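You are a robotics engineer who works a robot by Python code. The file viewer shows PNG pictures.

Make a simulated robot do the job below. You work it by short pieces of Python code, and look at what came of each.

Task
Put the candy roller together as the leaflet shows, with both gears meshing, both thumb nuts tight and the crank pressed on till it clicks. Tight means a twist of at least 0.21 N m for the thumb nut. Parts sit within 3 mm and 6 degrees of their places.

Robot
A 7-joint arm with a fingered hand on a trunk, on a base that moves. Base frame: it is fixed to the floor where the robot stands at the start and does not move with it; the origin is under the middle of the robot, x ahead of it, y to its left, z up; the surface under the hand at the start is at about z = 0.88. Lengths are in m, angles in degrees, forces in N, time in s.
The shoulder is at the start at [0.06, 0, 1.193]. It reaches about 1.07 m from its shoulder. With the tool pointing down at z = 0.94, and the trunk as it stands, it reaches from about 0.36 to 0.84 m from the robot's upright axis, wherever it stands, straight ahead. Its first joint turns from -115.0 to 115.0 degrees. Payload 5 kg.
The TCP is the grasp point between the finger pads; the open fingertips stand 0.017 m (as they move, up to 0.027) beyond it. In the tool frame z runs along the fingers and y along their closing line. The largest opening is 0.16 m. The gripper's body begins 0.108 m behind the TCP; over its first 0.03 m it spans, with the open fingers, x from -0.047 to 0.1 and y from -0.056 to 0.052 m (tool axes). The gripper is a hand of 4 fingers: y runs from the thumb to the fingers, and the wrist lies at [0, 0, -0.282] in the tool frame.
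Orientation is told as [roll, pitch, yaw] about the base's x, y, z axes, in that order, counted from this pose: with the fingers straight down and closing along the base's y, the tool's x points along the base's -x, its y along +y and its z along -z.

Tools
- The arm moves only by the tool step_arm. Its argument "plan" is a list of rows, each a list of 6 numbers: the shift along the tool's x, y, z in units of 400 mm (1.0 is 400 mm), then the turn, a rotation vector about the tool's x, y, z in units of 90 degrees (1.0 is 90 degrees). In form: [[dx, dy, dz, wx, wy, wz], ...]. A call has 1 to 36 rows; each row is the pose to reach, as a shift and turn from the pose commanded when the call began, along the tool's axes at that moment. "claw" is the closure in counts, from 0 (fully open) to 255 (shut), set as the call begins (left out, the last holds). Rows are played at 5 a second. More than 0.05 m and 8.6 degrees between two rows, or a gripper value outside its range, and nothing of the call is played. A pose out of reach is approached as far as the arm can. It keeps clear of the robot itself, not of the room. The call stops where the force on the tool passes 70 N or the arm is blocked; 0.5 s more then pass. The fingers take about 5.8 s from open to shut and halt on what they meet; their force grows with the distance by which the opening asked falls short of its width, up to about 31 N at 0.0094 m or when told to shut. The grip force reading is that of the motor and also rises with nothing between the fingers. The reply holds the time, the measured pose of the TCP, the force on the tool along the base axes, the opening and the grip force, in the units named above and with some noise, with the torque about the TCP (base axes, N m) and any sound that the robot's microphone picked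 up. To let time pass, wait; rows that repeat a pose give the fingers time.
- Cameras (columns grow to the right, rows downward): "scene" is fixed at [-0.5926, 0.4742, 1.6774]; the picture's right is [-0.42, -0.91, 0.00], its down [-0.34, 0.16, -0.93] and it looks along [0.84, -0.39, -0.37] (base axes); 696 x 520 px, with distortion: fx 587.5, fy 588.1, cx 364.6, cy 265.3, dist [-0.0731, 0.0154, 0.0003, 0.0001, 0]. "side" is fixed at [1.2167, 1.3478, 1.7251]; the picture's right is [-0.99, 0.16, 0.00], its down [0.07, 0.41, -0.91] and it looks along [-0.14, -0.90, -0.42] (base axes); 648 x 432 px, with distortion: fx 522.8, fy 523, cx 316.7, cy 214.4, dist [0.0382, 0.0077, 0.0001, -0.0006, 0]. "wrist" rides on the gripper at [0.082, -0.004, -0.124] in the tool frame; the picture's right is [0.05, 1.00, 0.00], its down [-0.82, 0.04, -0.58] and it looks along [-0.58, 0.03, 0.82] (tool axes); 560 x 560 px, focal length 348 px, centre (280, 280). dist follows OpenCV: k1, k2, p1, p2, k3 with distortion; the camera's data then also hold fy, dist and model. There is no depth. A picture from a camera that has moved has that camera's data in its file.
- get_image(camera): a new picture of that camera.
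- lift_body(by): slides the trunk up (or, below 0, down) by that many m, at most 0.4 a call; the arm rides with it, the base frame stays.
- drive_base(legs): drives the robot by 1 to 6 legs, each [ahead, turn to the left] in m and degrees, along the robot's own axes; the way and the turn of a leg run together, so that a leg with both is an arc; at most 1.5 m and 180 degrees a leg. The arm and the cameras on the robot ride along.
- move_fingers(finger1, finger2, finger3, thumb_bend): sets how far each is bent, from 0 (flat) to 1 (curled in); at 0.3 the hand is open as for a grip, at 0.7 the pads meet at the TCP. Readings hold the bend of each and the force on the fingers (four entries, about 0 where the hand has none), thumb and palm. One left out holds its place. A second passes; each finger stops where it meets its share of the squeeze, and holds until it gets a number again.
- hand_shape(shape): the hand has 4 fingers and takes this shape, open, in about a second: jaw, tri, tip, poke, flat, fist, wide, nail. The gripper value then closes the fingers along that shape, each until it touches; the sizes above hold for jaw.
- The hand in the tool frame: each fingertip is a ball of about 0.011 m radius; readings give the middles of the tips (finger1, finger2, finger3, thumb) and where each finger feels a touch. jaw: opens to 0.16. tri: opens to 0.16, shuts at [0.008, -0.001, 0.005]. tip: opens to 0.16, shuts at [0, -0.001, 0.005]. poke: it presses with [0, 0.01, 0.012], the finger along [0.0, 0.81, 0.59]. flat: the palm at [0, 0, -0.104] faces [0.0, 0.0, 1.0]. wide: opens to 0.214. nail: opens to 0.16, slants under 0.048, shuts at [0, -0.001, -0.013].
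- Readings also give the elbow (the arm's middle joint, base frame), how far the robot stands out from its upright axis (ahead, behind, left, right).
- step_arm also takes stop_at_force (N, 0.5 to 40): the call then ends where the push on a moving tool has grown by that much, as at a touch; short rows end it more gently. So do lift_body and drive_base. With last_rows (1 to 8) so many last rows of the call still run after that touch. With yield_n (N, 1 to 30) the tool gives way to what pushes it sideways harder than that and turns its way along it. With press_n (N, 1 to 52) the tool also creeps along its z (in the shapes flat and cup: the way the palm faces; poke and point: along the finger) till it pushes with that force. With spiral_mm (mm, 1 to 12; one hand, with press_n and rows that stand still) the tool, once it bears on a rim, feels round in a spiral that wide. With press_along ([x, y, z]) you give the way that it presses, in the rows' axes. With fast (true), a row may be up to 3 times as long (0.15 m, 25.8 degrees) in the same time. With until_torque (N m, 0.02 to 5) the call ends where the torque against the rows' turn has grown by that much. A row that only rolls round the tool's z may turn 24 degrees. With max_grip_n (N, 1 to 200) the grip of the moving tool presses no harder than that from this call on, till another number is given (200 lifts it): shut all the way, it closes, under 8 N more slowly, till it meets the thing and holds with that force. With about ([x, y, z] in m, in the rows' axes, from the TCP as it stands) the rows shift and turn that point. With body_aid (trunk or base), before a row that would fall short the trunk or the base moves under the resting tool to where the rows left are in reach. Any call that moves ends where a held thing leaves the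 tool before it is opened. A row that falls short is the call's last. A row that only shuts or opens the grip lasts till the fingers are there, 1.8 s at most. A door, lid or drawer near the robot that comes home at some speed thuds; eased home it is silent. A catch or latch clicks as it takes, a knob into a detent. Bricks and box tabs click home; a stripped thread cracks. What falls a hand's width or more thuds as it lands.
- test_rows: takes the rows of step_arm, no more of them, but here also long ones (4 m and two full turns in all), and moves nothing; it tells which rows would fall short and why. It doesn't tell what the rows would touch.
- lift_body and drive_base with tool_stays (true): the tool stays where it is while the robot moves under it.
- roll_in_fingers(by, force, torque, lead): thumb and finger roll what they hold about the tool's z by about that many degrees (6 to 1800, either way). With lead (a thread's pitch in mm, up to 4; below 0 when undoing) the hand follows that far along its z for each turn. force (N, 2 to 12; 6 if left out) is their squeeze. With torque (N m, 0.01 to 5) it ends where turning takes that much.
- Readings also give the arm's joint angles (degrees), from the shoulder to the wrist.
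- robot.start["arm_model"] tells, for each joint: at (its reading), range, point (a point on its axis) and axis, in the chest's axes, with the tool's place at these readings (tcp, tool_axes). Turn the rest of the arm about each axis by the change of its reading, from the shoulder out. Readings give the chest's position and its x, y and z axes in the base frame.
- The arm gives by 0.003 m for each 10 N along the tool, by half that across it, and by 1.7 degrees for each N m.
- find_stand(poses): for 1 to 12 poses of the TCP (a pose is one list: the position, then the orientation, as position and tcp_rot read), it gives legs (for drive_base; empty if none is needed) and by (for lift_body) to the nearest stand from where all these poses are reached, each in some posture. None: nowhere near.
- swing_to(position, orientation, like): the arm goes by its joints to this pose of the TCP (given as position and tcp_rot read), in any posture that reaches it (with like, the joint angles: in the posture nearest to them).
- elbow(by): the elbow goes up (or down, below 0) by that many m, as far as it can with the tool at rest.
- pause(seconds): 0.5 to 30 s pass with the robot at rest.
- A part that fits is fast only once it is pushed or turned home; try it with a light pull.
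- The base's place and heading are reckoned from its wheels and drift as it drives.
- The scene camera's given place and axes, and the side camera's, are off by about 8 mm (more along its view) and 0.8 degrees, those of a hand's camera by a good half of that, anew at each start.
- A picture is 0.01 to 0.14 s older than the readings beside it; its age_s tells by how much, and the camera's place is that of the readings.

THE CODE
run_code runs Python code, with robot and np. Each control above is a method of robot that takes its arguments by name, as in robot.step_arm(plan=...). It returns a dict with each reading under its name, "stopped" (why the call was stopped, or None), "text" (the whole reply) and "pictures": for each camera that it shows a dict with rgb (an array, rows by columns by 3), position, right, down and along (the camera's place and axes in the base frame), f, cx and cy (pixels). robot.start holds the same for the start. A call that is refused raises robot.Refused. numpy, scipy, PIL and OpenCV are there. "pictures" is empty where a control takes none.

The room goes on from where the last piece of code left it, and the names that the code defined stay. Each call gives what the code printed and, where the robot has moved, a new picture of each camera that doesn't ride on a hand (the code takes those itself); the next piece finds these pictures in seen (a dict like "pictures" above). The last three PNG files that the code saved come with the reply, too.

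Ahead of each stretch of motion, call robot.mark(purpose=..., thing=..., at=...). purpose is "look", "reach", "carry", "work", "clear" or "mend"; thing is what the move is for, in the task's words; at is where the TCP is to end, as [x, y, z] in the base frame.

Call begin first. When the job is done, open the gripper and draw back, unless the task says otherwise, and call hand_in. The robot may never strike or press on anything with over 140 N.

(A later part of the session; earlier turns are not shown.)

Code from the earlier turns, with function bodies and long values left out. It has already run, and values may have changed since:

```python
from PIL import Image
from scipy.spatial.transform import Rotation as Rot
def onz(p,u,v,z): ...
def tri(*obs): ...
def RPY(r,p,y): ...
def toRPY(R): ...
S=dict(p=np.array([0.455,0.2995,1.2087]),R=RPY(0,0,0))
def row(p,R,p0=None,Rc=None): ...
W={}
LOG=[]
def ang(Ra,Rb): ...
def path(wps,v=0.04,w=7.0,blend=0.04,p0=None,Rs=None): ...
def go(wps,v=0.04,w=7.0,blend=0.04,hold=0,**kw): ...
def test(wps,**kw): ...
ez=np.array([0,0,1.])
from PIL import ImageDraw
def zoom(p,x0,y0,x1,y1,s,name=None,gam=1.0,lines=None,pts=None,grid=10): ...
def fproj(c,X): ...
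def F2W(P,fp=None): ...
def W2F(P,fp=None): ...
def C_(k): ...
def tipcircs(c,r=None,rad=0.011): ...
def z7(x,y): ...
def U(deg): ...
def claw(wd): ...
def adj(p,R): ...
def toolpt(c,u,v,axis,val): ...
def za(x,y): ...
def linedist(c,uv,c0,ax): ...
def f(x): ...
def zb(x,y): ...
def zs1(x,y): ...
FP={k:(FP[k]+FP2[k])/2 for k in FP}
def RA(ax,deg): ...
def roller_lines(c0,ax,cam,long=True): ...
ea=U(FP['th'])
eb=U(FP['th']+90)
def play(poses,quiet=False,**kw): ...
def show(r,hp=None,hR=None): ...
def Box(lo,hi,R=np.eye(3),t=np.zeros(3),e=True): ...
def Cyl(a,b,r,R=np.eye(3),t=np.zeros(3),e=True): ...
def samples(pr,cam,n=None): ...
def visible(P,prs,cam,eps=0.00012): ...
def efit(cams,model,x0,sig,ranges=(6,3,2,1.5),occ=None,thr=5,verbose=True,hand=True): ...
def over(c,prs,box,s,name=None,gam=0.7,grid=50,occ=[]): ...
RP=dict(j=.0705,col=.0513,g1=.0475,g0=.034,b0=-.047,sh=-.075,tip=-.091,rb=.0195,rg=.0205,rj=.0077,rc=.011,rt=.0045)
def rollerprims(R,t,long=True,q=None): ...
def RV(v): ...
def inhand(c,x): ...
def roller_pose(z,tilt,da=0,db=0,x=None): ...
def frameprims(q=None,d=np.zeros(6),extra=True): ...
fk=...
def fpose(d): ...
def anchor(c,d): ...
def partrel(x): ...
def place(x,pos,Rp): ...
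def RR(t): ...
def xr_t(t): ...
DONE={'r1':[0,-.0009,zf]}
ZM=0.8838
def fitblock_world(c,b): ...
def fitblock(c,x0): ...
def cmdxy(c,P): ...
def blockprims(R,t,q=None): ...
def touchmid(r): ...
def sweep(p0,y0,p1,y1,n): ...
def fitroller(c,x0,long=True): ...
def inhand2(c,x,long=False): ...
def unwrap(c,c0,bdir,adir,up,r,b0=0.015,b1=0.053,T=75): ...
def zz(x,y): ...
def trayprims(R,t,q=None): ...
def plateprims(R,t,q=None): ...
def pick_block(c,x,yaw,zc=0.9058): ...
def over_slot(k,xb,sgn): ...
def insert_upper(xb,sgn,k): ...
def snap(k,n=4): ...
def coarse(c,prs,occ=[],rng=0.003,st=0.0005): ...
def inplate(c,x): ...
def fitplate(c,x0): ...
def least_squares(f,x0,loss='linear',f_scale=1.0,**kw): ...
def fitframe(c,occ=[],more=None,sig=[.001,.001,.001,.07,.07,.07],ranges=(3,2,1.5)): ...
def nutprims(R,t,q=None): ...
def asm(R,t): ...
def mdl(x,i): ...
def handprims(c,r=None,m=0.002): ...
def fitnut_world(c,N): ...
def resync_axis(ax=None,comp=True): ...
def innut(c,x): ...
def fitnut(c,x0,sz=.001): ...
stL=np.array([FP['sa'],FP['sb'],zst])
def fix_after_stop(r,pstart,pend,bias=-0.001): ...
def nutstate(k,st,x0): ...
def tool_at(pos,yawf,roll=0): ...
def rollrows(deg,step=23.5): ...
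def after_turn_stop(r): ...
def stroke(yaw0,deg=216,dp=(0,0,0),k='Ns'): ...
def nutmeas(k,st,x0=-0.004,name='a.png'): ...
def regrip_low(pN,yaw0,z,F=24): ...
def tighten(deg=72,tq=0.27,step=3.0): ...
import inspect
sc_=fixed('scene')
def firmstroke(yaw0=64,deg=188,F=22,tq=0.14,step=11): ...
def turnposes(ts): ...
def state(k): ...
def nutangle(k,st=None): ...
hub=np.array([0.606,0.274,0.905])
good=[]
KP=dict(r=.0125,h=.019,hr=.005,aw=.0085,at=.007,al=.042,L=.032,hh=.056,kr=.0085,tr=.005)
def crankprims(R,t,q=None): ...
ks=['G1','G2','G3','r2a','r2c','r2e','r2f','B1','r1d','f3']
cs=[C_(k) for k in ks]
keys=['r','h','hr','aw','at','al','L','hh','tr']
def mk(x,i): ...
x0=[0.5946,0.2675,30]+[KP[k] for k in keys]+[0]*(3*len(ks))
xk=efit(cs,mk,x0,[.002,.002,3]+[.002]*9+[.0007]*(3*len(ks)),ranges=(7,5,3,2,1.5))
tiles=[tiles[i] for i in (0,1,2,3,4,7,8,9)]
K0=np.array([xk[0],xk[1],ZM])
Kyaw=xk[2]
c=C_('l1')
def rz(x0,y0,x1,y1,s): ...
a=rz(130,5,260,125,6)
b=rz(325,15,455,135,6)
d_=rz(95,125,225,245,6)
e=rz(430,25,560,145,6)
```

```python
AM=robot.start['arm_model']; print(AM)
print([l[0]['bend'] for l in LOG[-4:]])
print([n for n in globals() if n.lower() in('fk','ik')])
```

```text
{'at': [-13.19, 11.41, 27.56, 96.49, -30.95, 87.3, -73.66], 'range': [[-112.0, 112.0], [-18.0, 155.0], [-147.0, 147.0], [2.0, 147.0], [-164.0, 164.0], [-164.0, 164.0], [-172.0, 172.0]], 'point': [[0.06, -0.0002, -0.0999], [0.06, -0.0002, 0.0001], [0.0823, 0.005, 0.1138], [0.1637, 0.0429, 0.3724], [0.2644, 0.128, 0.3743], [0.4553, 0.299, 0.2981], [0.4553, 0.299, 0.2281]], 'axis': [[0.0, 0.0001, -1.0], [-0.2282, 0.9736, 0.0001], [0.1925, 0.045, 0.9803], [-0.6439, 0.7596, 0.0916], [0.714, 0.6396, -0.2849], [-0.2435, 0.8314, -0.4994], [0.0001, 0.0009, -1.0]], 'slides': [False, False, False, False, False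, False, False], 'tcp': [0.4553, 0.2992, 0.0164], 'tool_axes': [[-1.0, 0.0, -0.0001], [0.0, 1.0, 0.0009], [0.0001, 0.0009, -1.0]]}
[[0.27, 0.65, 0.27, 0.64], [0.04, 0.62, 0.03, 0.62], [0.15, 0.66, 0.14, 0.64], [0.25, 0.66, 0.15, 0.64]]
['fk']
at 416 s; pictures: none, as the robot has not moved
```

```python
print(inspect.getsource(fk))
RK0=RA(ez,Kyaw)                       # crank on the mat
RKF=np.c_[[0,0,-1],[1,0,0],[0,-1,0]].astype(float)   # crank installed, in frame coords
tKF=np.array([0,-0.0755,0.9341])
RFw=RA(ez,FP['th'])
def grasp_in_crank(t,psi,roll=0,flip=False,hz=0.0145):
    R=RPY(roll,-t,psi) if not flip else RPY(roll,t,psi+180)
    return np.array([0,0,hz])-R@np.array([0,-0.001,0.005]),R
def seq(t,psi,roll=0,flip=False):
    pg,Rg=grasp_in_crank(t,psi,roll,flip)
    P1=K0+RK0@pg; R1=RK0@Rg; P2=F2W(tKF+RKF@pg); R2=RFw@RKF@Rg
    return P1,R1,P2,R2
for t,psi,flip in [(30,0,False),(30,25,False),(38,0,False),(38,25,False),(35,0,True)]:
    P1,R1,P2,R2=seq(t,psi,3,flip)
    wps=[(S['p']+[0,0,.05],S['R']),(P1+[0,0,.1],R1),(P1,R1),(P1+[0,0,.15],R1),(P2-0.04*eb+[0,0,.12],R2),(P2-0.03*eb,R2),(P2,R2)]
    print(t,psi,flip,toRPY(R1).round(0),toRPY(R2).round(0),round(ang(R1,R2)))
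    try: print(robot.test_rows(plan=[row(p,R) for p,R in wps])['text'])
    except Exception as e: print(e)
    print(robot.find_stand(poses=[list(map(float,np.r_[P1,toRPY(R1)])),list(map(float,np.r_[P2-0.03*eb,toRPY(R2)]))])['text'])
```

```text
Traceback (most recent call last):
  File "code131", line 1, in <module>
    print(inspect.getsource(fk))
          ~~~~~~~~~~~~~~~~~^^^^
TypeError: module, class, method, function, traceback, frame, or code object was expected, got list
at 416 s; pictures: none, as the robot has not moved
```

```python
RK0=RA(ez,Kyaw)                       # crank on the mat
RKF=np.c_[[0,0,-1],[1,0,0],[0,-1,0]].astype(float)   # crank installed, in frame coords
tKF=np.array([0,-0.0755,0.9341])
RFw=RA(ez,FP['th'])
def grasp_in_crank(t,psi,roll=0,flip=False,hz=0.0145):
    R=RPY(roll,-t,psi) if not flip else RPY(roll,t,psi+180)
    return np.array([0,0,hz])-R@np.array([0,-0.001,0.005]),R
def seq(t,psi,roll=0,flip=False):
    pg,Rg=grasp_in_crank(t,psi,roll,flip)
    P1=K0+RK0@pg; R1=RK0@Rg; P2=F2W(tKF+RKF@pg); R2=RFw@RKF@Rg
    return P1,R1,P2,R2
print(ea,eb)
for t,psi,flip in [(30,0,False),(30,25,False),(38,0,False),(38,25,False),(35,0,True)]:
    P1,R1,P2,R2=seq(t,psi,3,flip)
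    wps=[(S['p']+[0,0,.05],S['R']),(P1+[0,0,.1],R1),(P1,R1),(P1+[0,0,.15],R1),(P2-0.04*eb+[0,0,.12],R2),(P2-0.03*eb,R2),(P2,R2)]
    print(t,psi,flip,toRPY(R1).round(0),R1[:,2].round(2),toRPY(R2).round(0),R2[:,2].round(2),round(ang(R1,R2)))
    try: print(robot.test_rows(plan=[row(p,R) for p,R in wps])['text'])
    except Exception as e: print(e)
    print(robot.find_stand(poses=[list(map(float,np.r_[P1,toRPY(R1)])),list(map(float,np.r_[P2-0.03*eb,toRPY(R2)]))])['text'])
```

```text
[0.8503 0.5263 0.    ] [-0.5263  0.8503  0.    ]
30 0 False [  3. -30.  31.] [ 0.4   0.3  -0.86] [  3.  60. -58.] [-0.41  0.76 -0.5 ] 120
would fall short: row 5, 6 (row 5: joint 6 at its end (1 is at the shoulder); short by 0.022 m and 7.0 degrees; another posture of the arm reaches the last pose; with body_aid the robot looks for a place from which the rows are in reach)
fingertips at the last pose, as now bent (base frame): [[0.83, -0.018, 0.964], [0.768, -0.065, 0.935], [0.856, -0.042, 0.914], [0.731, -0.087, 0.935]]
legs: [[0.0, -56.3], [0.2704, 0.0], [0.0, 56.3]]
by: 0.0
30 25 False [  3. -30.  56.] [ 0.24  0.44 -0.86] [ 46.  52. -22.] [-0.24  0.87 -0.43] 120
every row is in reach
fingertips at the last pose, as now bent (base frame): [[0.811, -0.028, 1.002], [0.767, -0.066, 0.944], [0.855, -0.042, 0.962], [0.733, -0.086, 0.926]]
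legs: [[0.0, -56.3], [0.2704, 0.0], [0.0, 56.3]]
by: 0.0
38 0 False [  3. -38.  31.] [ 0.5   0.36 -0.79] [  3.  52. -58.] [-0.37  0.7  -0.61] 120
would fall short: row 5 (row 5: joint 6 at its end (1 is at the shoulder); short by 0.004 m and 1.0 degrees; another posture of the arm reaches the last pose; with body_aid the robot looks for a place from which the rows are in reach)
fingertips at the last pose, as now bent (base frame): [[0.828, -0.014, 0.962], [0.768, -0.065, 0.935], [0.858, -0.044, 0.918], [0.731, -0.087, 0.935]]
legs: [[0.0, -56.3], [0.2704, 0.0], [0.0, 56.3]]
by: 0.0
38 25 False [  3. -38.  56.] [ 0.3   0.54 -0.79] [ 40.  46. -30.] [-0.15  0.83 -0.54] 120
every row is in reach
fingertips at the last pose, as now bent (base frame): [[0.81, -0.024, 1.001], [0.767, -0.066, 0.944], [0.855, -0.045, 0.965], [0.733, -0.086, 0.926]]
legs: [[0.0, -63.4], [0.1677, 0.0], [0.0, 63.4]]
by: 0.0
35 0 True [   3.   35. -149.] [ 0.52  0.25 -0.82] [  3. -55. 122.] [-0.47  0.67 -0.57] 120
would fall short: row 5, 6 (row 5: joint 6 at its end (1 is at the shoulder); short by 0.035 m and 10.0 degrees; another posture of the arm reaches the last pose; with body_aid the robot looks for a place from which the rows are in reach)
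fingertips at the last pose, as now bent (base frame): [[0.678, -0.146, 0.915], [0.732, -0.086, 0.935], [0.653, -0.124, 0.967], [0.769, -0.064, 0.935]]
legs: [[0.0, -56.3], [0.2704, 0.0], [0.0, 56.3]]
by: 0.0
at 416 s; pictures: scene, side
```

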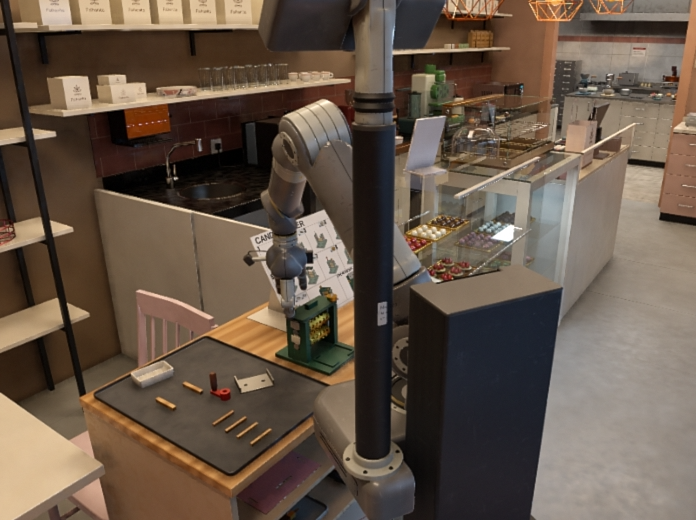

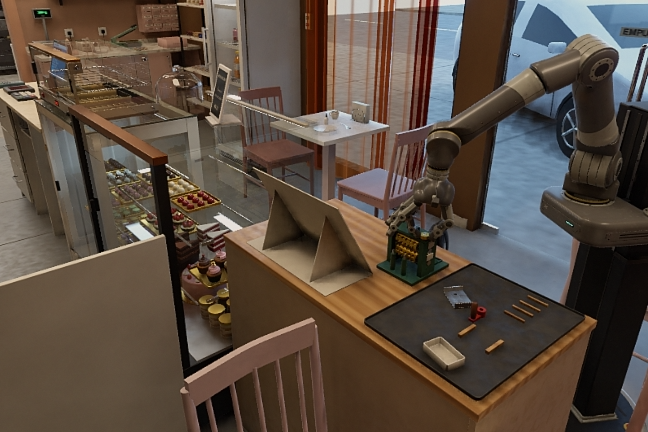

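```python
def FK(q,chest=None):
    chest=np.array(S['r']['chest position']) if chest is None else chest
    R=np.eye(3); t=np.zeros(3); pts=[]
    for i in range(7):
        P=np.array(AM['point'][i]); pts.append(R@P+t+chest)
        Ri=RA(np.array(AM['axis'][i])/np.linalg.norm(AM['axis'][i]),q[i]-AM['at'][i]); t=t+R@(P-Ri@P); R=R@Ri
    return R@np.array(AM['tcp'])+t+chest,R@np.array(AM['tool_axes']).T,np.array(pts)
qn=np.array(S['r']['joint angles']); print(FK(qn)[0],toRPY(FK(qn)[1]),S['r']['position'])
lo,hi=np.array(AM['range']).T
def IK(p,R,q0):
    def f(q):
        a,b,_=FK(q); return np.r_[(a-p)*1000,Rot.from_matrix(R.T@b).as_rotvec(degrees=True)*3,(q-q0)*0.02]
    so=least_squares(f,np.clip(q0,lo+1e-3,hi-1e-3),bounds=(lo,hi)); return so.x,np.abs(so.fun[:6]).max()
for t,psi in [(28,25),(32,25),(36,25)]:
    P1,R1,P2,R2=seq(t,psi,4)
    wps=[(S['p']+[0,0,.05],S['R']),(P1+[0,0,.1],R1),(P1,R1),(P1+[0,0,.15],R1),(P2-0.04*eb+[0,0,.12],R2),(P2-0.03*eb,R2),(P2,R2)]
    q=qn.copy(); pp,RR=S['p'],S['R']; print(t,psi)
    for wp in wps:
        for p_,R_ in path([wp],p0=pp,Rs=RR): q,e=IK(p_,R_,q)
        pp,RR=wp; print('  ',q.round(0),round(e,2),'wrist in frame',W2F(FK(q)[2][5]).round(3),'elbow',FK(q)[2][3].round(2))
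# wooden strips
for k in ['B1']:
    c=C_(k); print([onz(c,u,v,0.889).round(4) for u,v in [(173,18),(311,42),(177,119),(295,136)]])
print([onz(sc_,u,v,0.888).round(3) for u,v in [(213,424),(233,411),(226,431),(246,417),(238,437),(257,423),(251,444),(271,429),(225,391)]])
```

```text
[0.6914 0.0656 1.0339] [   4.9322   -0.6825 -111.712 ] [0.6911, 0.0673, 1.0343]
28 25
   [-42.  25. -41. 103.  -0.  64.  -2.] 0.0 wrist in frame [0.007 0.081 1.366] elbow [0.31 0.11 1.53]
   [   6.   20.   29.  128.   30.   20. -164.] 0.0 wrist in frame [-0.069  0.21   1.251] elbow [0.32 0.   1.55]
   [  11.   37.   35.  128.   34.    1. -166.] 0.0 wrist in frame [-0.069  0.21   1.151] elbow [ 0.41 -0.03  1.48]
   [   6.   13.   29.  126.   24.   28. -160.] 0.0 wrist in frame [-0.069  0.21   1.301] elbow [0.28 0.01 1.56]
   [  31.   80.   16.   25.  -37.  164. -135.] 0.03 wrist in frame [-0.074 -0.383  1.168] elbow [ 0.49 -0.19  1.22]
   [  29.   93.   14.   17.  -31.  156. -133.] 0.01 wrist in frame [-0.074 -0.373  1.048] elbow [ 0.49 -0.18  1.14]
   [  31.   81.   13.   41.  -13.  133. -122.] 0.0 wrist in frame [-0.074 -0.343  1.048] elbow [ 0.49 -0.19  1.22]
32 25
   [-42.  25. -41. 103.  -0.  64.  -2.] 0.0 wrist in frame [0.007 0.081 1.366] elbow [0.31 0.11 1.53]
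   [  22.   24.   47.  130.   27.   12. -161.] 0.0 wrist in frame [-0.085  0.203  1.241] elbow [ 0.33 -0.04  1.54]
   [  20.   41.   44.  130.   27.   -5. -161.] 0.0 wrist in frame [-0.085  0.203  1.141] elbow [ 0.42 -0.07  1.47]
   [  25.   16.   49.  129.   26.   22. -161.] 0.0 wrist in frame [-0.085  0.203  1.291] elbow [ 0.28 -0.03  1.56]
   [  33.   73.   16.   36.  -22.  144. -122.] 0.0 wrist in frame [-0.081 -0.373  1.183] elbow [ 0.48 -0.2   1.27]
   [  32.   83.   15.   34.  -17.  134. -121.] 0.0 wrist in frame [-0.081 -0.363  1.063] elbow [ 0.49 -0.2   1.2 ]
   [  32.   76.   15.   49.   -9.  122. -117.] 0.0 wrist in frame [-0.081 -0.333  1.063] elbow [ 0.48 -0.2   1.25]
36 25
   [-42.  25. -41. 103.  -0.  64.  -2.] 0.0 wrist in frame [0.007 0.081 1.366] elbow [0.31 0.11 1.53]
   [  35.   30.   59.  133.    2.    5. -137.] 0.0 wrist in frame [-0.1    0.196  1.23 ] elbow [ 0.35 -0.09  1.52]
   [  23.   44.   45.  132.    2.  -10. -138.] 0.0 wrist in frame [-0.1    0.196  1.13 ] elbow [ 0.43 -0.09  1.45]
   [  43.   25.   69.  132.    3.   14. -139.] 0.0 wrist in frame [-0.1    0.196  1.28 ] elbow [ 0.31 -0.09  1.54]
   [  38.   70.   29.   44.  -24.  129. -109.] 0.0 wrist in frame [-0.088 -0.361  1.198] elbow [ 0.46 -0.22  1.29]
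   [  38.   79.   28.   44.  -21.  119. -109.] 0.0 wrist in frame [-0.088 -0.351  1.078] elbow [ 0.47 -0.22  1.23]
   [  39.   74.   29.   55.  -15.  109. -106.] 0.0 wrist in frame [-0.088 -0.321  1.078] elbow [ 0.46 -0.23  1.26]
[array([0.4921, 0.2452, 0.889 ]), array([0.4617, 0.2976, 0.889 ]), array([0.527, 0.266, 0.889]), array([0.4967, 0.3174, 0.889 ])]
[array([0.496, 0.328, 0.888]), array([0.525, 0.277, 0.888]), array([0.46 , 0.307, 0.888]), array([0.491, 0.256, 0.888]), array([0.429, 0.289, 0.888]), array([0.46 , 0.239, 0.888]), array([0.396, 0.27 , 0.888]), array([0.427, 0.218, 0.888]), array([0.611, 0.275, 0.888])]
at 416 s; pictures: none, as the robot has not moved
```

```python
for l in LOG:
    r_=l[0]
    if r_['shape']=='tip' and (r_['time_s']>300 or r_['time_s']<200): print(r_['time_s'],r_['grip_width'],r_['finger_force'],r_['bend'],r_['fingertips'][0])
```

```text
59.2 0.0384 0.1 [0.02, 0.6, 0.01, 0.6] [0.0299, 0.1251, -0.0148]
60.6 0.0384 0.0 [0.02, 0.6, 0.01, 0.6] [0.0299, 0.1251, -0.0148]
62.1 0.018 9.1 [0.12, 0.66, 0.12, 0.65] [0.0295, 0.1126, -0.0048]
65.2 0.018 8.8 [0.27, 0.66, 0.28, 0.65] [0.0306, 0.0948, 0.0041]
68.6 0.018 9.0 [0.27, 0.66, 0.28, 0.65] [0.0306, 0.0948, 0.0041]
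70.1 0.0369 0.0 [0.03, 0.6, 0.03, 0.61] [0.0301, 0.1225, -0.013]
74.6 0.0319 0.0 [0.02, 0.62, 0.03, 0.62] [0.03, 0.1251, -0.0144]
76.1 0.0319 0.1 [0.02, 0.62, 0.03, 0.62] [0.03, 0.1251, -0.0144]
77.8 0.0205 8.8 [0.14, 0.63, 0.15, 0.67] [0.0297, 0.11, -0.0044]
79.2 0.0198 8.4 [0.26, 0.64, 0.26, 0.67] [0.0298, 0.0959, 0.0043]
83.5 0.02 8.9 [0.26, 0.64, 0.26, 0.67] [0.0298, 0.0959, 0.0043]
87.4 0.02 8.5 [0.26, 0.64, 0.26, 0.67] [0.0298, 0.0959, 0.0043]
88.9 0.0482 0.1 [0.03, 0.59, 0.03, 0.56] [0.0302, 0.1224, -0.0143]
92.3 0.0408 0.0 [0.02, 0.59, 0.02, 0.6] [0.0304, 0.125, -0.0146]
132.8 0.0352 0.1 [0.02, 0.61, 0.02, 0.61] [0.0299, 0.1244, -0.0156]
134.2 0.0352 0.1 [0.02, 0.61, 0.02, 0.61] [0.0299, 0.1244, -0.0156]
135.7 0.0188 9.1 [0.11, 0.65, 0.11, 0.66] [0.0302, 0.114, -0.0059]
139.5 0.0189 8.9 [0.27, 0.65, 0.27, 0.66] [0.0301, 0.094, 0.0042]
141.4 0.0189 9.3 [0.27, 0.65, 0.27, 0.66] [0.0301, 0.094, 0.0042]
142.9 0.0348 0.0 [0.02, 0.61, 0.03, 0.61] [0.03, 0.1232, -0.0131]
146.8 0.0333 0.1 [0.03, 0.61, 0.02, 0.62] [0.0302, 0.1218, -0.0136]
148.1 0.0333 0.0 [0.03, 0.61, 0.02, 0.62] [0.0302, 0.1218, -0.0136]
149.6 0.0202 9.0 [0.14, 0.66, 0.15, 0.65] [0.0303, 0.1099, -0.0035]
155.0 0.0202 8.9 [0.26, 0.66, 0.25, 0.65] [0.0295, 0.096, 0.0042]
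157.0 0.0202 9.5 [0.26, 0.66, 0.25, 0.65] [0.0295, 0.096, 0.0042]
158.5 0.0347 0.1 [0.02, 0.61, 0.03, 0.61] [0.03, 0.1241, -0.0148]
160.4 0.0348 0.1 [0.02, 0.61, 0.01, 0.61] [0.0305, 0.1247, -0.0144]
302.8 0.0431 0.0 [0.02, 0.59, 0.01, 0.59] [0.03, 0.1239, -0.0148]
305.4 0.0381 0.1 [0.02, 0.61, 0.02, 0.61] [0.0306, 0.1225, -0.0127]
306.3 0.0254 2.7 [0.02, 0.64, 0.02, 0.63] [0.0306, 0.1225, -0.0127]
307.2 0.0242 8.9 [0.16, 0.65, 0.16, 0.64] [0.0296, 0.1081, -0.0023]
308.3 0.0242 9.1 [0.27, 0.65, 0.23, 0.64] [0.0296, 0.0948, 0.004]
311.3 0.0242 9.1 [0.27, 0.65, 0.23, 0.64] [0.0296, 0.0948, 0.004]
313.3 0.0238 9.2 [0.27, 0.65, 0.23, 0.64] [0.0296, 0.0948, 0.004]
315.7 0.0237 9.0 [0.27, 0.65, 0.23, 0.64] [0.0299, 0.095, 0.0046]
318.8 0.034 0.1 [0.02, 0.61, 0.03, 0.61] [0.0301, 0.125, -0.0145]
320.1 0.0229 8.3 [0.14, 0.65, 0.14, 0.64] [0.0301, 0.1108, -0.0043]
322.3 0.0215 7.5 [0.27, 0.64, 0.26, 0.65] [0.0299, 0.0953, 0.0053]
325.6 0.036 0.0 [0.02, 0.61, 0.02, 0.61] [0.0305, 0.1224, -0.0129]
327.1 0.0239 7.8 [0.14, 0.65, 0.14, 0.64] [0.0297, 0.1102, -0.003]
329.4 0.0229 8.1 [0.23, 0.64, 0.27, 0.64] [0.0302, 0.0994, 0.003]
332.7 0.0347 0.1 [0.02, 0.61, 0.01, 0.61] [0.0297, 0.1234, -0.0128]
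334.0 0.0223 8.1 [0.14, 0.65, 0.14, 0.64] [0.0301, 0.1102, -0.003]
336.2 0.022 8.1 [0.27, 0.65, 0.27, 0.64] [0.0293, 0.0947, 0.0049]
339.3 0.0362 0.1 [0.02, 0.61, 0.03, 0.61] [0.0296, 0.1245, -0.015]
340.8 0.0244 8.1 [0.14, 0.65, 0.15, 0.64] [0.0294, 0.1109, -0.0041]
343.1 0.0227 7.8 [0.24, 0.65, 0.19, 0.64] [0.0304, 0.0982, 0.0034]
346.4 0.0342 0.0 [0.01, 0.61, 0.02, 0.62] [0.0293, 0.1244, -0.0152]
347.7 0.0225 7.7 [0.14, 0.65, 0.15, 0.65] [0.0302, 0.1111, -0.004]
349.9 0.0221 7.9 [0.27, 0.65, 0.27, 0.64] [0.03, 0.0956, 0.0051]
353.2 0.035 0.0 [0.01, 0.61, 0.02, 0.61] [0.0299, 0.1247, -0.0157]
354.5 0.0232 7.8 [0.13, 0.65, 0.13, 0.64] [0.03, 0.1107, -0.004]
356.7 0.0223 7.6 [0.26, 0.65, 0.24, 0.64] [0.0299, 0.0962, 0.0036]
360.0 0.0347 0.0 [0.02, 0.61, 0.03, 0.61] [0.0303, 0.1234, -0.015]
362.1 0.0226 21.8 [0.26, 0.66, 0.25, 0.64] [0.0293, 0.0965, 0.0041]
366.1 0.0218 22.2 [0.27, 0.65, 0.26, 0.64] [0.0298, 0.0949, 0.0058]
369.6 0.0362 0.0 [0.03, 0.61, 0.02, 0.61] [0.029, 0.1215, -0.0119]
371.3 0.0234 23.5 [0.18, 0.66, 0.18, 0.64] [0.0302, 0.1044, 0.0017]
374.6 0.0228 24.2 [0.17, 0.66, 0.27, 0.64] [0.0302, 0.1044, 0.0017]
377.6 0.0358 0.0 [0.02, 0.61, 0.02, 0.61] [0.0302, 0.1242, -0.0146]
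379.2 0.0225 18.7 [0.14, 0.64, 0.15, 0.65] [0.03, 0.1103, -0.0026]
383.0 0.0218 24.0 [0.26, 0.65, 0.19, 0.65] [0.03, 0.0964, 0.005]
386.0 0.0358 0.0 [0.02, 0.61, 0.01, 0.61] [0.0294, 0.1241, -0.015]
387.9 0.0234 28.9 [0.26, 0.65, 0.19, 0.64] [0.0302, 0.096, 0.0042]
390.8 0.0342 0.0 [0.04, 0.62, 0.03, 0.61] [0.0303, 0.1208, -0.0113]
393.2 0.0246 27.1 [0.19, 0.65, 0.2, 0.63] [0.0297, 0.1015, 0.0018]
395.0 0.0234 26.1 [0.19, 0.66, 0.27, 0.64] [0.0297, 0.1015, 0.0018]
398.1 0.0352 0.1 [0.02, 0.62, 0.01, 0.61] [0.0296, 0.1237, -0.0141]
399.8 0.0245 30.3 [0.22, 0.65, 0.19, 0.64] [0.0297, 0.1013, 0.0025]
400.9 0.0245 29.4 [0.28, 0.66, 0.27, 0.64] [0.0296, 0.0938, 0.0034]
402.5 0.0239 29.6 [0.28, 0.66, 0.27, 0.64] [0.0296, 0.0938, 0.0034]
405.5 0.0339 0.0 [0.02, 0.62, 0.01, 0.61] [0.0305, 0.1248, -0.0151]
407.2 0.0237 26.8 [0.2, 0.65, 0.19, 0.64] [0.0301, 0.1033, 0.0012]
409.6 0.0237 26.6 [0.27, 0.65, 0.25, 0.64] [0.0298, 0.0941, 0.0052]
410.6 0.0238 30.0 [0.27, 0.65, 0.27, 0.64] [0.0298, 0.0941, 0.0052]
412.7 0.0332 0.2 [0.04, 0.62, 0.03, 0.62] [0.0298, 0.1206, -0.0101]
414.2 0.0226 30.2 [0.15, 0.66, 0.14, 0.64] [0.03, 0.1084, -0.0026]
415.6 0.0219 29.5 [0.25, 0.66, 0.15, 0.64] [0.0297, 0.0971, 0.0027]
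at 416 s; pictures: none, as the robot has not moved
```

```python
robot.mark(purpose='clear',thing='left thumb nut',at=(S['p']+[0,0,.05]).tolist())
r=robot.move_fingers(finger1=0.0,finger2=0.88,finger3=0.0,thumb_bend=0.88); S['r']=r; print(r['text'])
```

```text
time_s: 416.6
position: [0.6958, 0.0657, 1.0347]
tcp_rot: [4.9, -0.6, -112.1]
ft_force: [4.7, 0.1, -0.2]
mean force: [2.16, -0.47, 0.69]
ft_torque: [0.01, 0.02, 0.09]
grip_width: 0.1393
finger_force: 6.6
shape: fingers
bend: [0.02, 0.66, 0.01, 0.64]
finger forces: [0.0, 8.7, 0.0, 0.1, 4.5, 0.0]
fingertips: [[0.0295, 0.123, -0.0136], [-0.0003, 0.0193, 0.0062], [-0.03, 0.1242, -0.0144], [-0.0001, -0.0271, 0.0064]]
touch: [-, [-0.0024, 0.0112, 0.0056], -, [0.0007, -0.0166, 0.0076]]
joint angles: [-40.1, 28.9, -39.6, 105.0, 4.8, 57.6, -1.3]
elbow: [0.3344, 0.1171, 1.52]
trunk travel left (down, up): [-0.803, 0.187]
robot x, y, heading: [0.0929, -0.0023, 0.1]
stands out: [0.742, 0.302, 0.345, 0.345]
chest position: [0.0943, -0.0001, 1.1932]
chest axes: [[1.0, 0.0006, -0.0004], [-0.0006, 1.0, -0.0001], [0.0004, 0.0001, 1.0]]
at 417 s; pictures: scene, side
```

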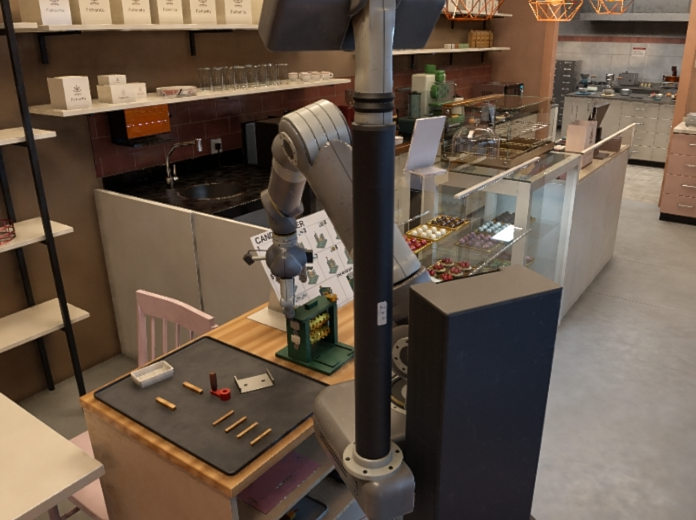

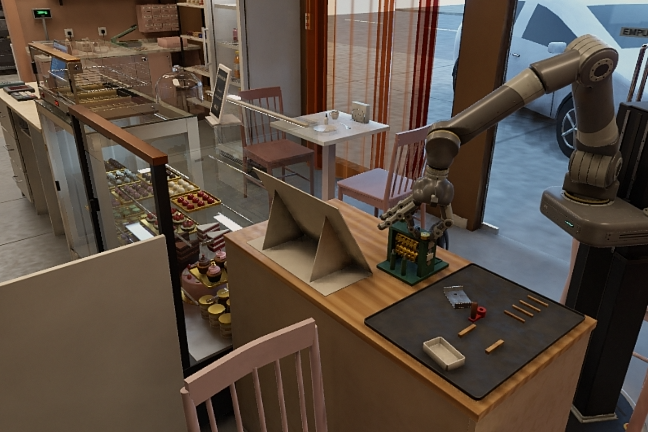

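```python
for l in LOG:
    r_=l[0]
    if r_['shape'] in('nail','tri'): print(r_['shape'],r_['time_s'],r_['grip_width'],r_['finger_force'],r_['finger forces'],r_['bend'],r_['fingertips'],r_['ft_force'])
```

```text
tri 165.4 0.0723 0.1 [0.0, 0.0, 0.1, 0.0, 0.0, 0.0] [0.52, 0.52, 0.01, 0.52] [[0.029, 0.0455, 0.0061], [0.0003, 0.0474, 0.0061], [-0.0292, 0.1247, -0.015], [-0.0003, -0.0489, 0.0046]] [-0.5, 0.5, 0.4]
tri 166.7 0.0722 0.1 [0.0, 0.0, 0.0, 0.0, 2.3, 0.0] [0.52, 0.52, 0.01, 0.52] [[0.029, 0.0455, 0.0061], [0.0003, 0.0474, 0.0061], [-0.0292, 0.1247, -0.015], [-0.0001, -0.049, 0.0045]] [-0.7, -0.5, 2.5]
tri 168.6 0.053 16.0 [6.7, 7.6, 0.0, 0.1, 16.8, 0.0] [0.57, 0.57, 0.17, 0.56] [[0.03, 0.0357, 0.0063], [0.0004, 0.0356, 0.0056], [-0.0305, 0.1072, -0.0019], [-0.0002, -0.0403, 0.0042]] [0.0, 0.9, 1.4]
tri 170.4 0.053 16.2 [6.4, 7.7, 0.1, 0.0, 14.1, 0.0] [0.57, 0.57, 0.26, 0.56] [[0.03, 0.0357, 0.0063], [0.0004, 0.0356, 0.0056], [-0.0294, 0.0954, 0.0047], [0.0, -0.0383, 0.0044]] [0.6, 0.3, -5.2]
tri 175.8 0.0529 16.2 [6.5, 7.6, 0.2, 0.0, 14.0, 0.1] [0.57, 0.57, 0.26, 0.56] [[0.03, 0.0357, 0.0063], [0.0004, 0.0356, 0.0056], [-0.0294, 0.0954, 0.0047], [0.0, -0.0383, 0.0044]] [-1.1, 1.0, -4.8]
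tri 178.5 0.0527 15.6 [6.8, 7.7, 0.0, 0.0, 14.6, 0.0] [0.57, 0.57, 0.26, 0.56] [[0.03, 0.0357, 0.0063], [0.0004, 0.0356, 0.0056], [-0.0294, 0.0954, 0.0047], [0.0, -0.0383, 0.0044]] [-0.1, 0.6, -3.0]
tri 178.9 0.0527 16.2 [6.7, 8.0, 0.1, 0.0, 15.2, 0.0] [0.57, 0.57, 0.26, 0.56] [[0.03, 0.0357, 0.0063], [0.0004, 0.0356, 0.0056], [-0.0294, 0.0954, 0.0047], [0.0001, -0.04, 0.0042]] [0.8, -0.9, -0.5]
tri 180.8 0.0746 0.1 [0.1, 0.0, 0.0, 0.1, 0.0, 0.0] [0.51, 0.51, 0.02, 0.52] [[0.0295, 0.0484, 0.0061], [0.0, 0.0475, 0.0058], [-0.0297, 0.1246, -0.0143], [-0.0002, -0.0492, 0.0045]] [0.1, 0.1, 0.6]
tri 182.5 0.0747 0.0 [0.1, 0.0, 0.0, 0.0, 0.0, 0.1] [0.51, 0.51, 0.01, 0.51] [[0.0295, 0.0484, 0.0061], [0.0, 0.0475, 0.0058], [-0.0297, 0.1246, -0.0143], [-0.0002, -0.0492, 0.0045]] [0.8, -0.2, -0.5]
nail 187.4 0.0391 0.1 [0.0, 0.1, 0.0, 0.0, 0.1, 0.0] [0.02, 0.65, 0.01, 0.5] [[0.0306, 0.1232, -0.013], [0.0, 0.0302, -0.0122], [-0.0297, 0.1246, -0.0143], [0.0002, -0.0331, -0.0128]] [-0.1, -0.4, 0.0]
nail 188.6 0.0391 0.1 [0.0, 0.0, 0.0, 0.1, 0.1, 0.0] [0.02, 0.65, 0.01, 0.5] [[0.0306, 0.1232, -0.013], [0.0, 0.0302, -0.0122], [-0.0297, 0.1246, -0.0143], [0.0002, -0.0331, -0.0128]] [-0.1, 0.1, -0.2]
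nail 189.4 0.0391 0.1 [0.0, 0.0, 0.1, 0.1, 0.1, 0.0] [0.02, 0.65, 0.01, 0.5] [[0.0306, 0.1232, -0.013], [0.0, 0.0302, -0.0122], [-0.0297, 0.1246, -0.0143], [0.0002, -0.0331, -0.0128]] [0.2, 0.6, 0.3]
nail 190.6 0.0389 0.0 [0.0, 2.5, 0.1, 0.0, 1.2, 0.0] [0.02, 0.65, 0.01, 0.5] [[0.0306, 0.1232, -0.013], [0.0, 0.0302, -0.0122], [-0.0297, 0.1246, -0.0143], [-0.0004, -0.0318, -0.0141]] [0.1, -0.1, 4.0]
nail 192.3 0.0226 5.7 [2.9, 4.6, 2.7, 0.0, 4.6, 0.0] [0.12, 0.71, 0.12, 0.54] [[0.0295, 0.1118, -0.0051], [0.0001, 0.0199, -0.012], [-0.029, 0.1117, -0.0045], [0.0, -0.026, -0.0137]] [2.0, -2.1, 4.6]
nail 196.8 0.0214 5.5 [0.1, 4.8, 0.1, 0.1, 4.9, 0.1] [0.16, 0.71, 0.27, 0.54] [[0.0303, 0.106, -0.0005], [0.0001, 0.0199, -0.012], [-0.0299, 0.0947, 0.0047], [-0.0001, -0.0248, -0.0141]] [0.0, -0.4, -0.9]
nail 199.0 0.0214 6.0 [0.0, 4.9, 0.1, 0.0, 4.8, 0.0] [0.16, 0.71, 0.27, 0.54] [[0.0303, 0.106, -0.0005], [0.0001, 0.0199, -0.012], [-0.0299, 0.0947, 0.0047], [-0.0001, -0.0248, -0.0141]] [-1.5, -0.3, 0.0]
nail 201.6 0.0212 6.2 [0.0, 6.2, 0.0, 0.1, 4.3, 0.0] [0.16, 0.71, 0.27, 0.54] [[0.0303, 0.106, -0.0005], [0.0001, 0.0199, -0.012], [-0.0299, 0.0947, 0.0047], [-0.0001, -0.0248, -0.0141]] [2.2, -1.6, -1.7]
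nail 241.6 0.0301 0.1 [0.0, 0.0, 0.0, 0.0, 0.1, 0.0] [0.01, 0.68, 0.03, 0.53] [[0.0303, 0.1249, -0.0148], [0.0002, 0.0262, -0.0124], [-0.0306, 0.122, -0.0132], [0.0003, -0.0276, -0.0141]] [-0.7, 0.3, 0.8]
at 417 s; pictures: none, as the robot has not moved
```

```python
pp=S['p'].copy(); RR=S['R'].copy()
r=play([(pp+[0,0,.0006],RR),(pp+[0,0,.0012],RR)],claw=claw(0.036)); print(r['shape'],r['fingertips'])
```

```text
t 418.2 stop None | cmd [0.6916 0.0676 1.0363] cam-cmd [0.4 0.5 0.4] read-cmd [ 0.4 -1.4  0.8] [   5.    -0.6 -112.2] F [-0.3, 0.6, 0.0] T [-0.02, 0.03, 0.01] w 0.0366 gf 0.2 [0.0, 0.0, 0.0, 0.0, 0.1, 0.1] J [-40, 29, -40, 105, 5, 58, -1]
tip [[0.0308, 0.1218, -0.0127], [-0.0005, 0.0282, 0.0058], [-0.0301, 0.1255, -0.0151], [0.0004, -0.0308, 0.0042]]
at 418 s; pictures: scene, side
```

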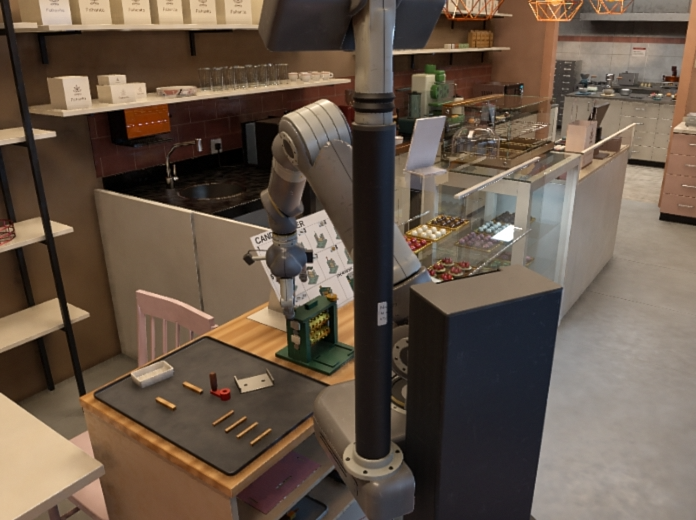

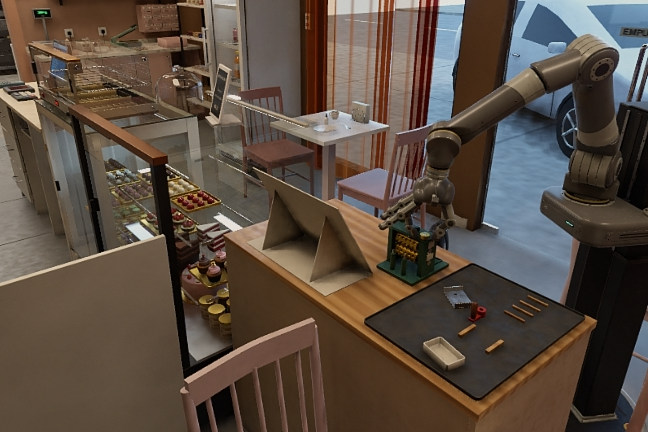

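```python
pgc,Rgc=grasp_in_crank(32,25,4,hz=0.0157)
P1=K0+RK0@pgc; R1=RK0@Rgc
robot.mark(purpose='reach',thing='crank',at=P1.tolist())
wps=[(S['p']+[0,0,.045],RPY(4,0,-108)),(np.array([0.63,0.19,1.075]),RPY(4,-14,-35)),(P1-0.09*R1[:,2],RPY(4,-30,48)),(P1-0.04*R1[:,2],R1)]
print(test(wps,w=8),len(path(wps,w=8)))
r=go(wps,w=8,blend=0.025)
c=snap('K1',6)
def fitcrank_world(c,x0): return efit([c],lambda x,i:crankprims(RA(ez,x[3]),x[:3]),x0,[.003,.003,.0006,2],ranges=(8,5,3,2,1.5))
x=fitcrank_world(c,np.r_[K0,Kyaw]); _=over(c,crankprims(RA(ez,x[3]),x[:3]),(130,100,430,400),3,'a.png')
```

```text
every row is in reach
fingertips at the last pose, as now bent (base frame): [[0.467, 0.286, 0.938], [0.565, 0.265, 0.933], [0.493, 0.328, 0.972], [0.614, 0.232, 0.931]] 24
t 423.7 stop None | cmd [0.5844 0.2471 0.9376] cam-cmd [ 3.4 -0.8 -0.1] read-cmd [ 2.5 -0.4 -1.4] [  3.7 -31.5  55.1] F [-0.3, 0.4, 1.2] T [0.0, -0.03, 0.01] w 0.0368 gf 0.1 [0.0, 0.0, 0.0, 0.0, 0.0, 0.1] J [24, 34, 46, 133, 25, 0, -159]
fit [0.59556, 0.26854, 0.88315, 30.58237] sd [0.00014, 0.00024, 0.00016, 0.21466] n [222] med 0.14
at 424 s; pictures: scene, side, a.png
```

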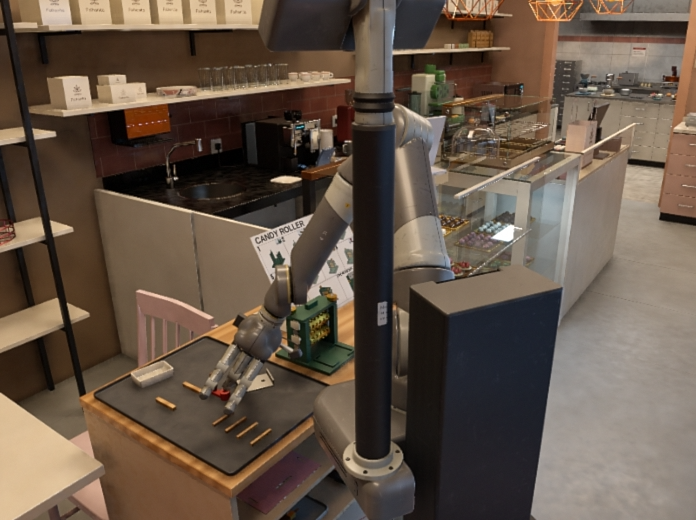

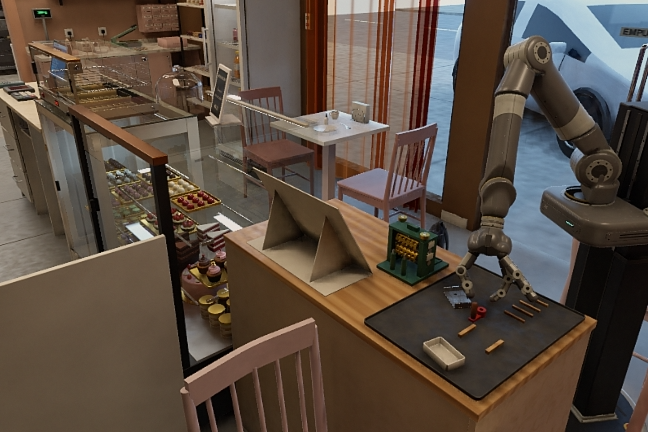

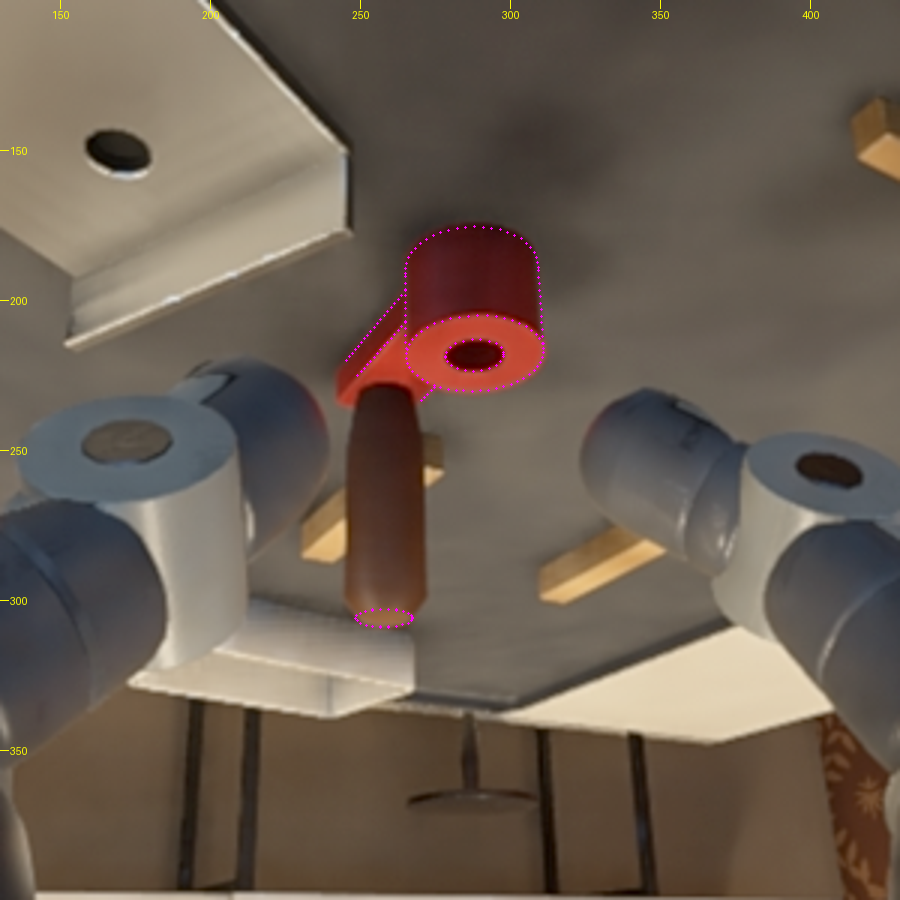

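```python
xK=x.copy()
fp0=np.array([0.624,0.19,0.89]); good=[]
for k in W:
    try: c_=C_(k)
    except Exception: continue
    dd=(fp0-c_['position'])@c_['along']
    if dd<0.05: continue
    q=fproj(c_,fp0)[0]
    if 15<q[0]<545 and 15<q[1]<470: good.append((round(float(dd),3),k,q.round(0).tolist()))
good.sort(); print(good)
tiles=[]
for dd,k,q in good[:9]:
    c_=C_(k); h=min(int(0.06*348/dd),200); x0=int(np.clip(q[0]-h,0,560-2*h)); y0=int(np.clip(q[1]-h,0,560-2*h))
    im=Image.fromarray(zoom(c_,x0,y0,x0+2*h,y0+2*h,520/(2*h),gam=.9,grid=20)).resize((520,520)); ImageDraw.Draw(im).text((450,500),k,fill=(0,255,255)); tiles.append(np.array(im))
Image.fromarray(np.vstack([np.hstack(tiles[i:i+3]) for i in range(0,9,3)])).save('a.png')
_=zoom(C_('K1'),0,20,280,240,4.5,'b.png')
```

```text
[(0.138, 'K1', [129.0, 123.0]), (0.199, 'r1f', [518.0, 215.0]), (0.206, 'N1b', [194.0, 423.0]), (0.209, 'N2x', [71.0, 24.0]), (0.213, 'N2u', [69.0, 38.0]), (0.213, 'N2y', [64.0, 44.0]), (0.217, 'r1l', [514.0, 220.0]), (0.221, 'N2k', [463.0, 25.0]), (0.225, 'N2v', [63.0, 80.0]), (0.227, 'Ms4', [97.0, 46.0]), (0.227, 'N2j', [94.0, 47.0]), (0.228, 'Ms0', [97.0, 47.0]), (0.228, 'Ms1', [98.0, 48.0]), (0.228, 'Ms2', [97.0, 48.0]), (0.228, 'Ms3', [96.0, 47.0]), (0.228, 'Ms5', [97.0, 48.0]), (0.228, 'N2g', [100.0, 39.0]), (0.228, 'N2h', [97.0, 48.0]), (0.228, 'N2i', [97.0, 48.0]), (0.228, 'N2m', [62.0, 88.0]), (0.231, 'N2s', [61.0, 96.0]), (0.24, 'A4', [483.0, 236.0]), (0.24, 'A5', [482.0, 236.0]), (0.245, 'N1a', [210.0, 360.0]), (0.258, 'r1c', [454.0, 409.0]), (0.259, 'r1b', [457.0, 406.0]), (0.26, 'A2', [342.0, 442.0]), (0.272, 'B4', [461.0, 209.0]), (0.272, 'B5', [459.0, 210.0]), (0.29, 'A3', [446.0, 203.0]), (0.294, 'B3', [444.0, 202.0]), (0.298, 'A1', [330.0, 392.0]), (0.301, 'r1a', [436.0,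 348.0]), (0.317, 'r1d', [408.0, 273.0]), (0.317, 'r1e', [408.0, 273.0]), (0.321, 'N2f', [405.0, 249.0]), (0.326, 'f3', [369.0, 148.0]), (0.334, 'g2', [106.0, 192.0]), (0.337, 'N2e', [397.0, 237.0]), (0.339, 'r2h', [241.0, 386.0]), (0.339, 'r2i', [242.0, 385.0]), (0.365, 'G5', [244.0, 348.0]), (0.365, 'G6', [244.0, 348.0]), (0.388, 'r2g', [246.0, 337.0]), (0.391, 'G4', [244.0, 327.0]), (0.419, 'f1', [443.0, 200.0]), (0.422, 'N1i', [304.0, 379.0]), (0.422, 'Ns', [304.0, 379.0]), (0.423, 'N1h', [303.0, 377.0]), (0.448, 's1', [193.0, 171.0]), (0.502, 's0', [198.0, 236.0])]
at 424 s; pictures: a.png, b.png
```

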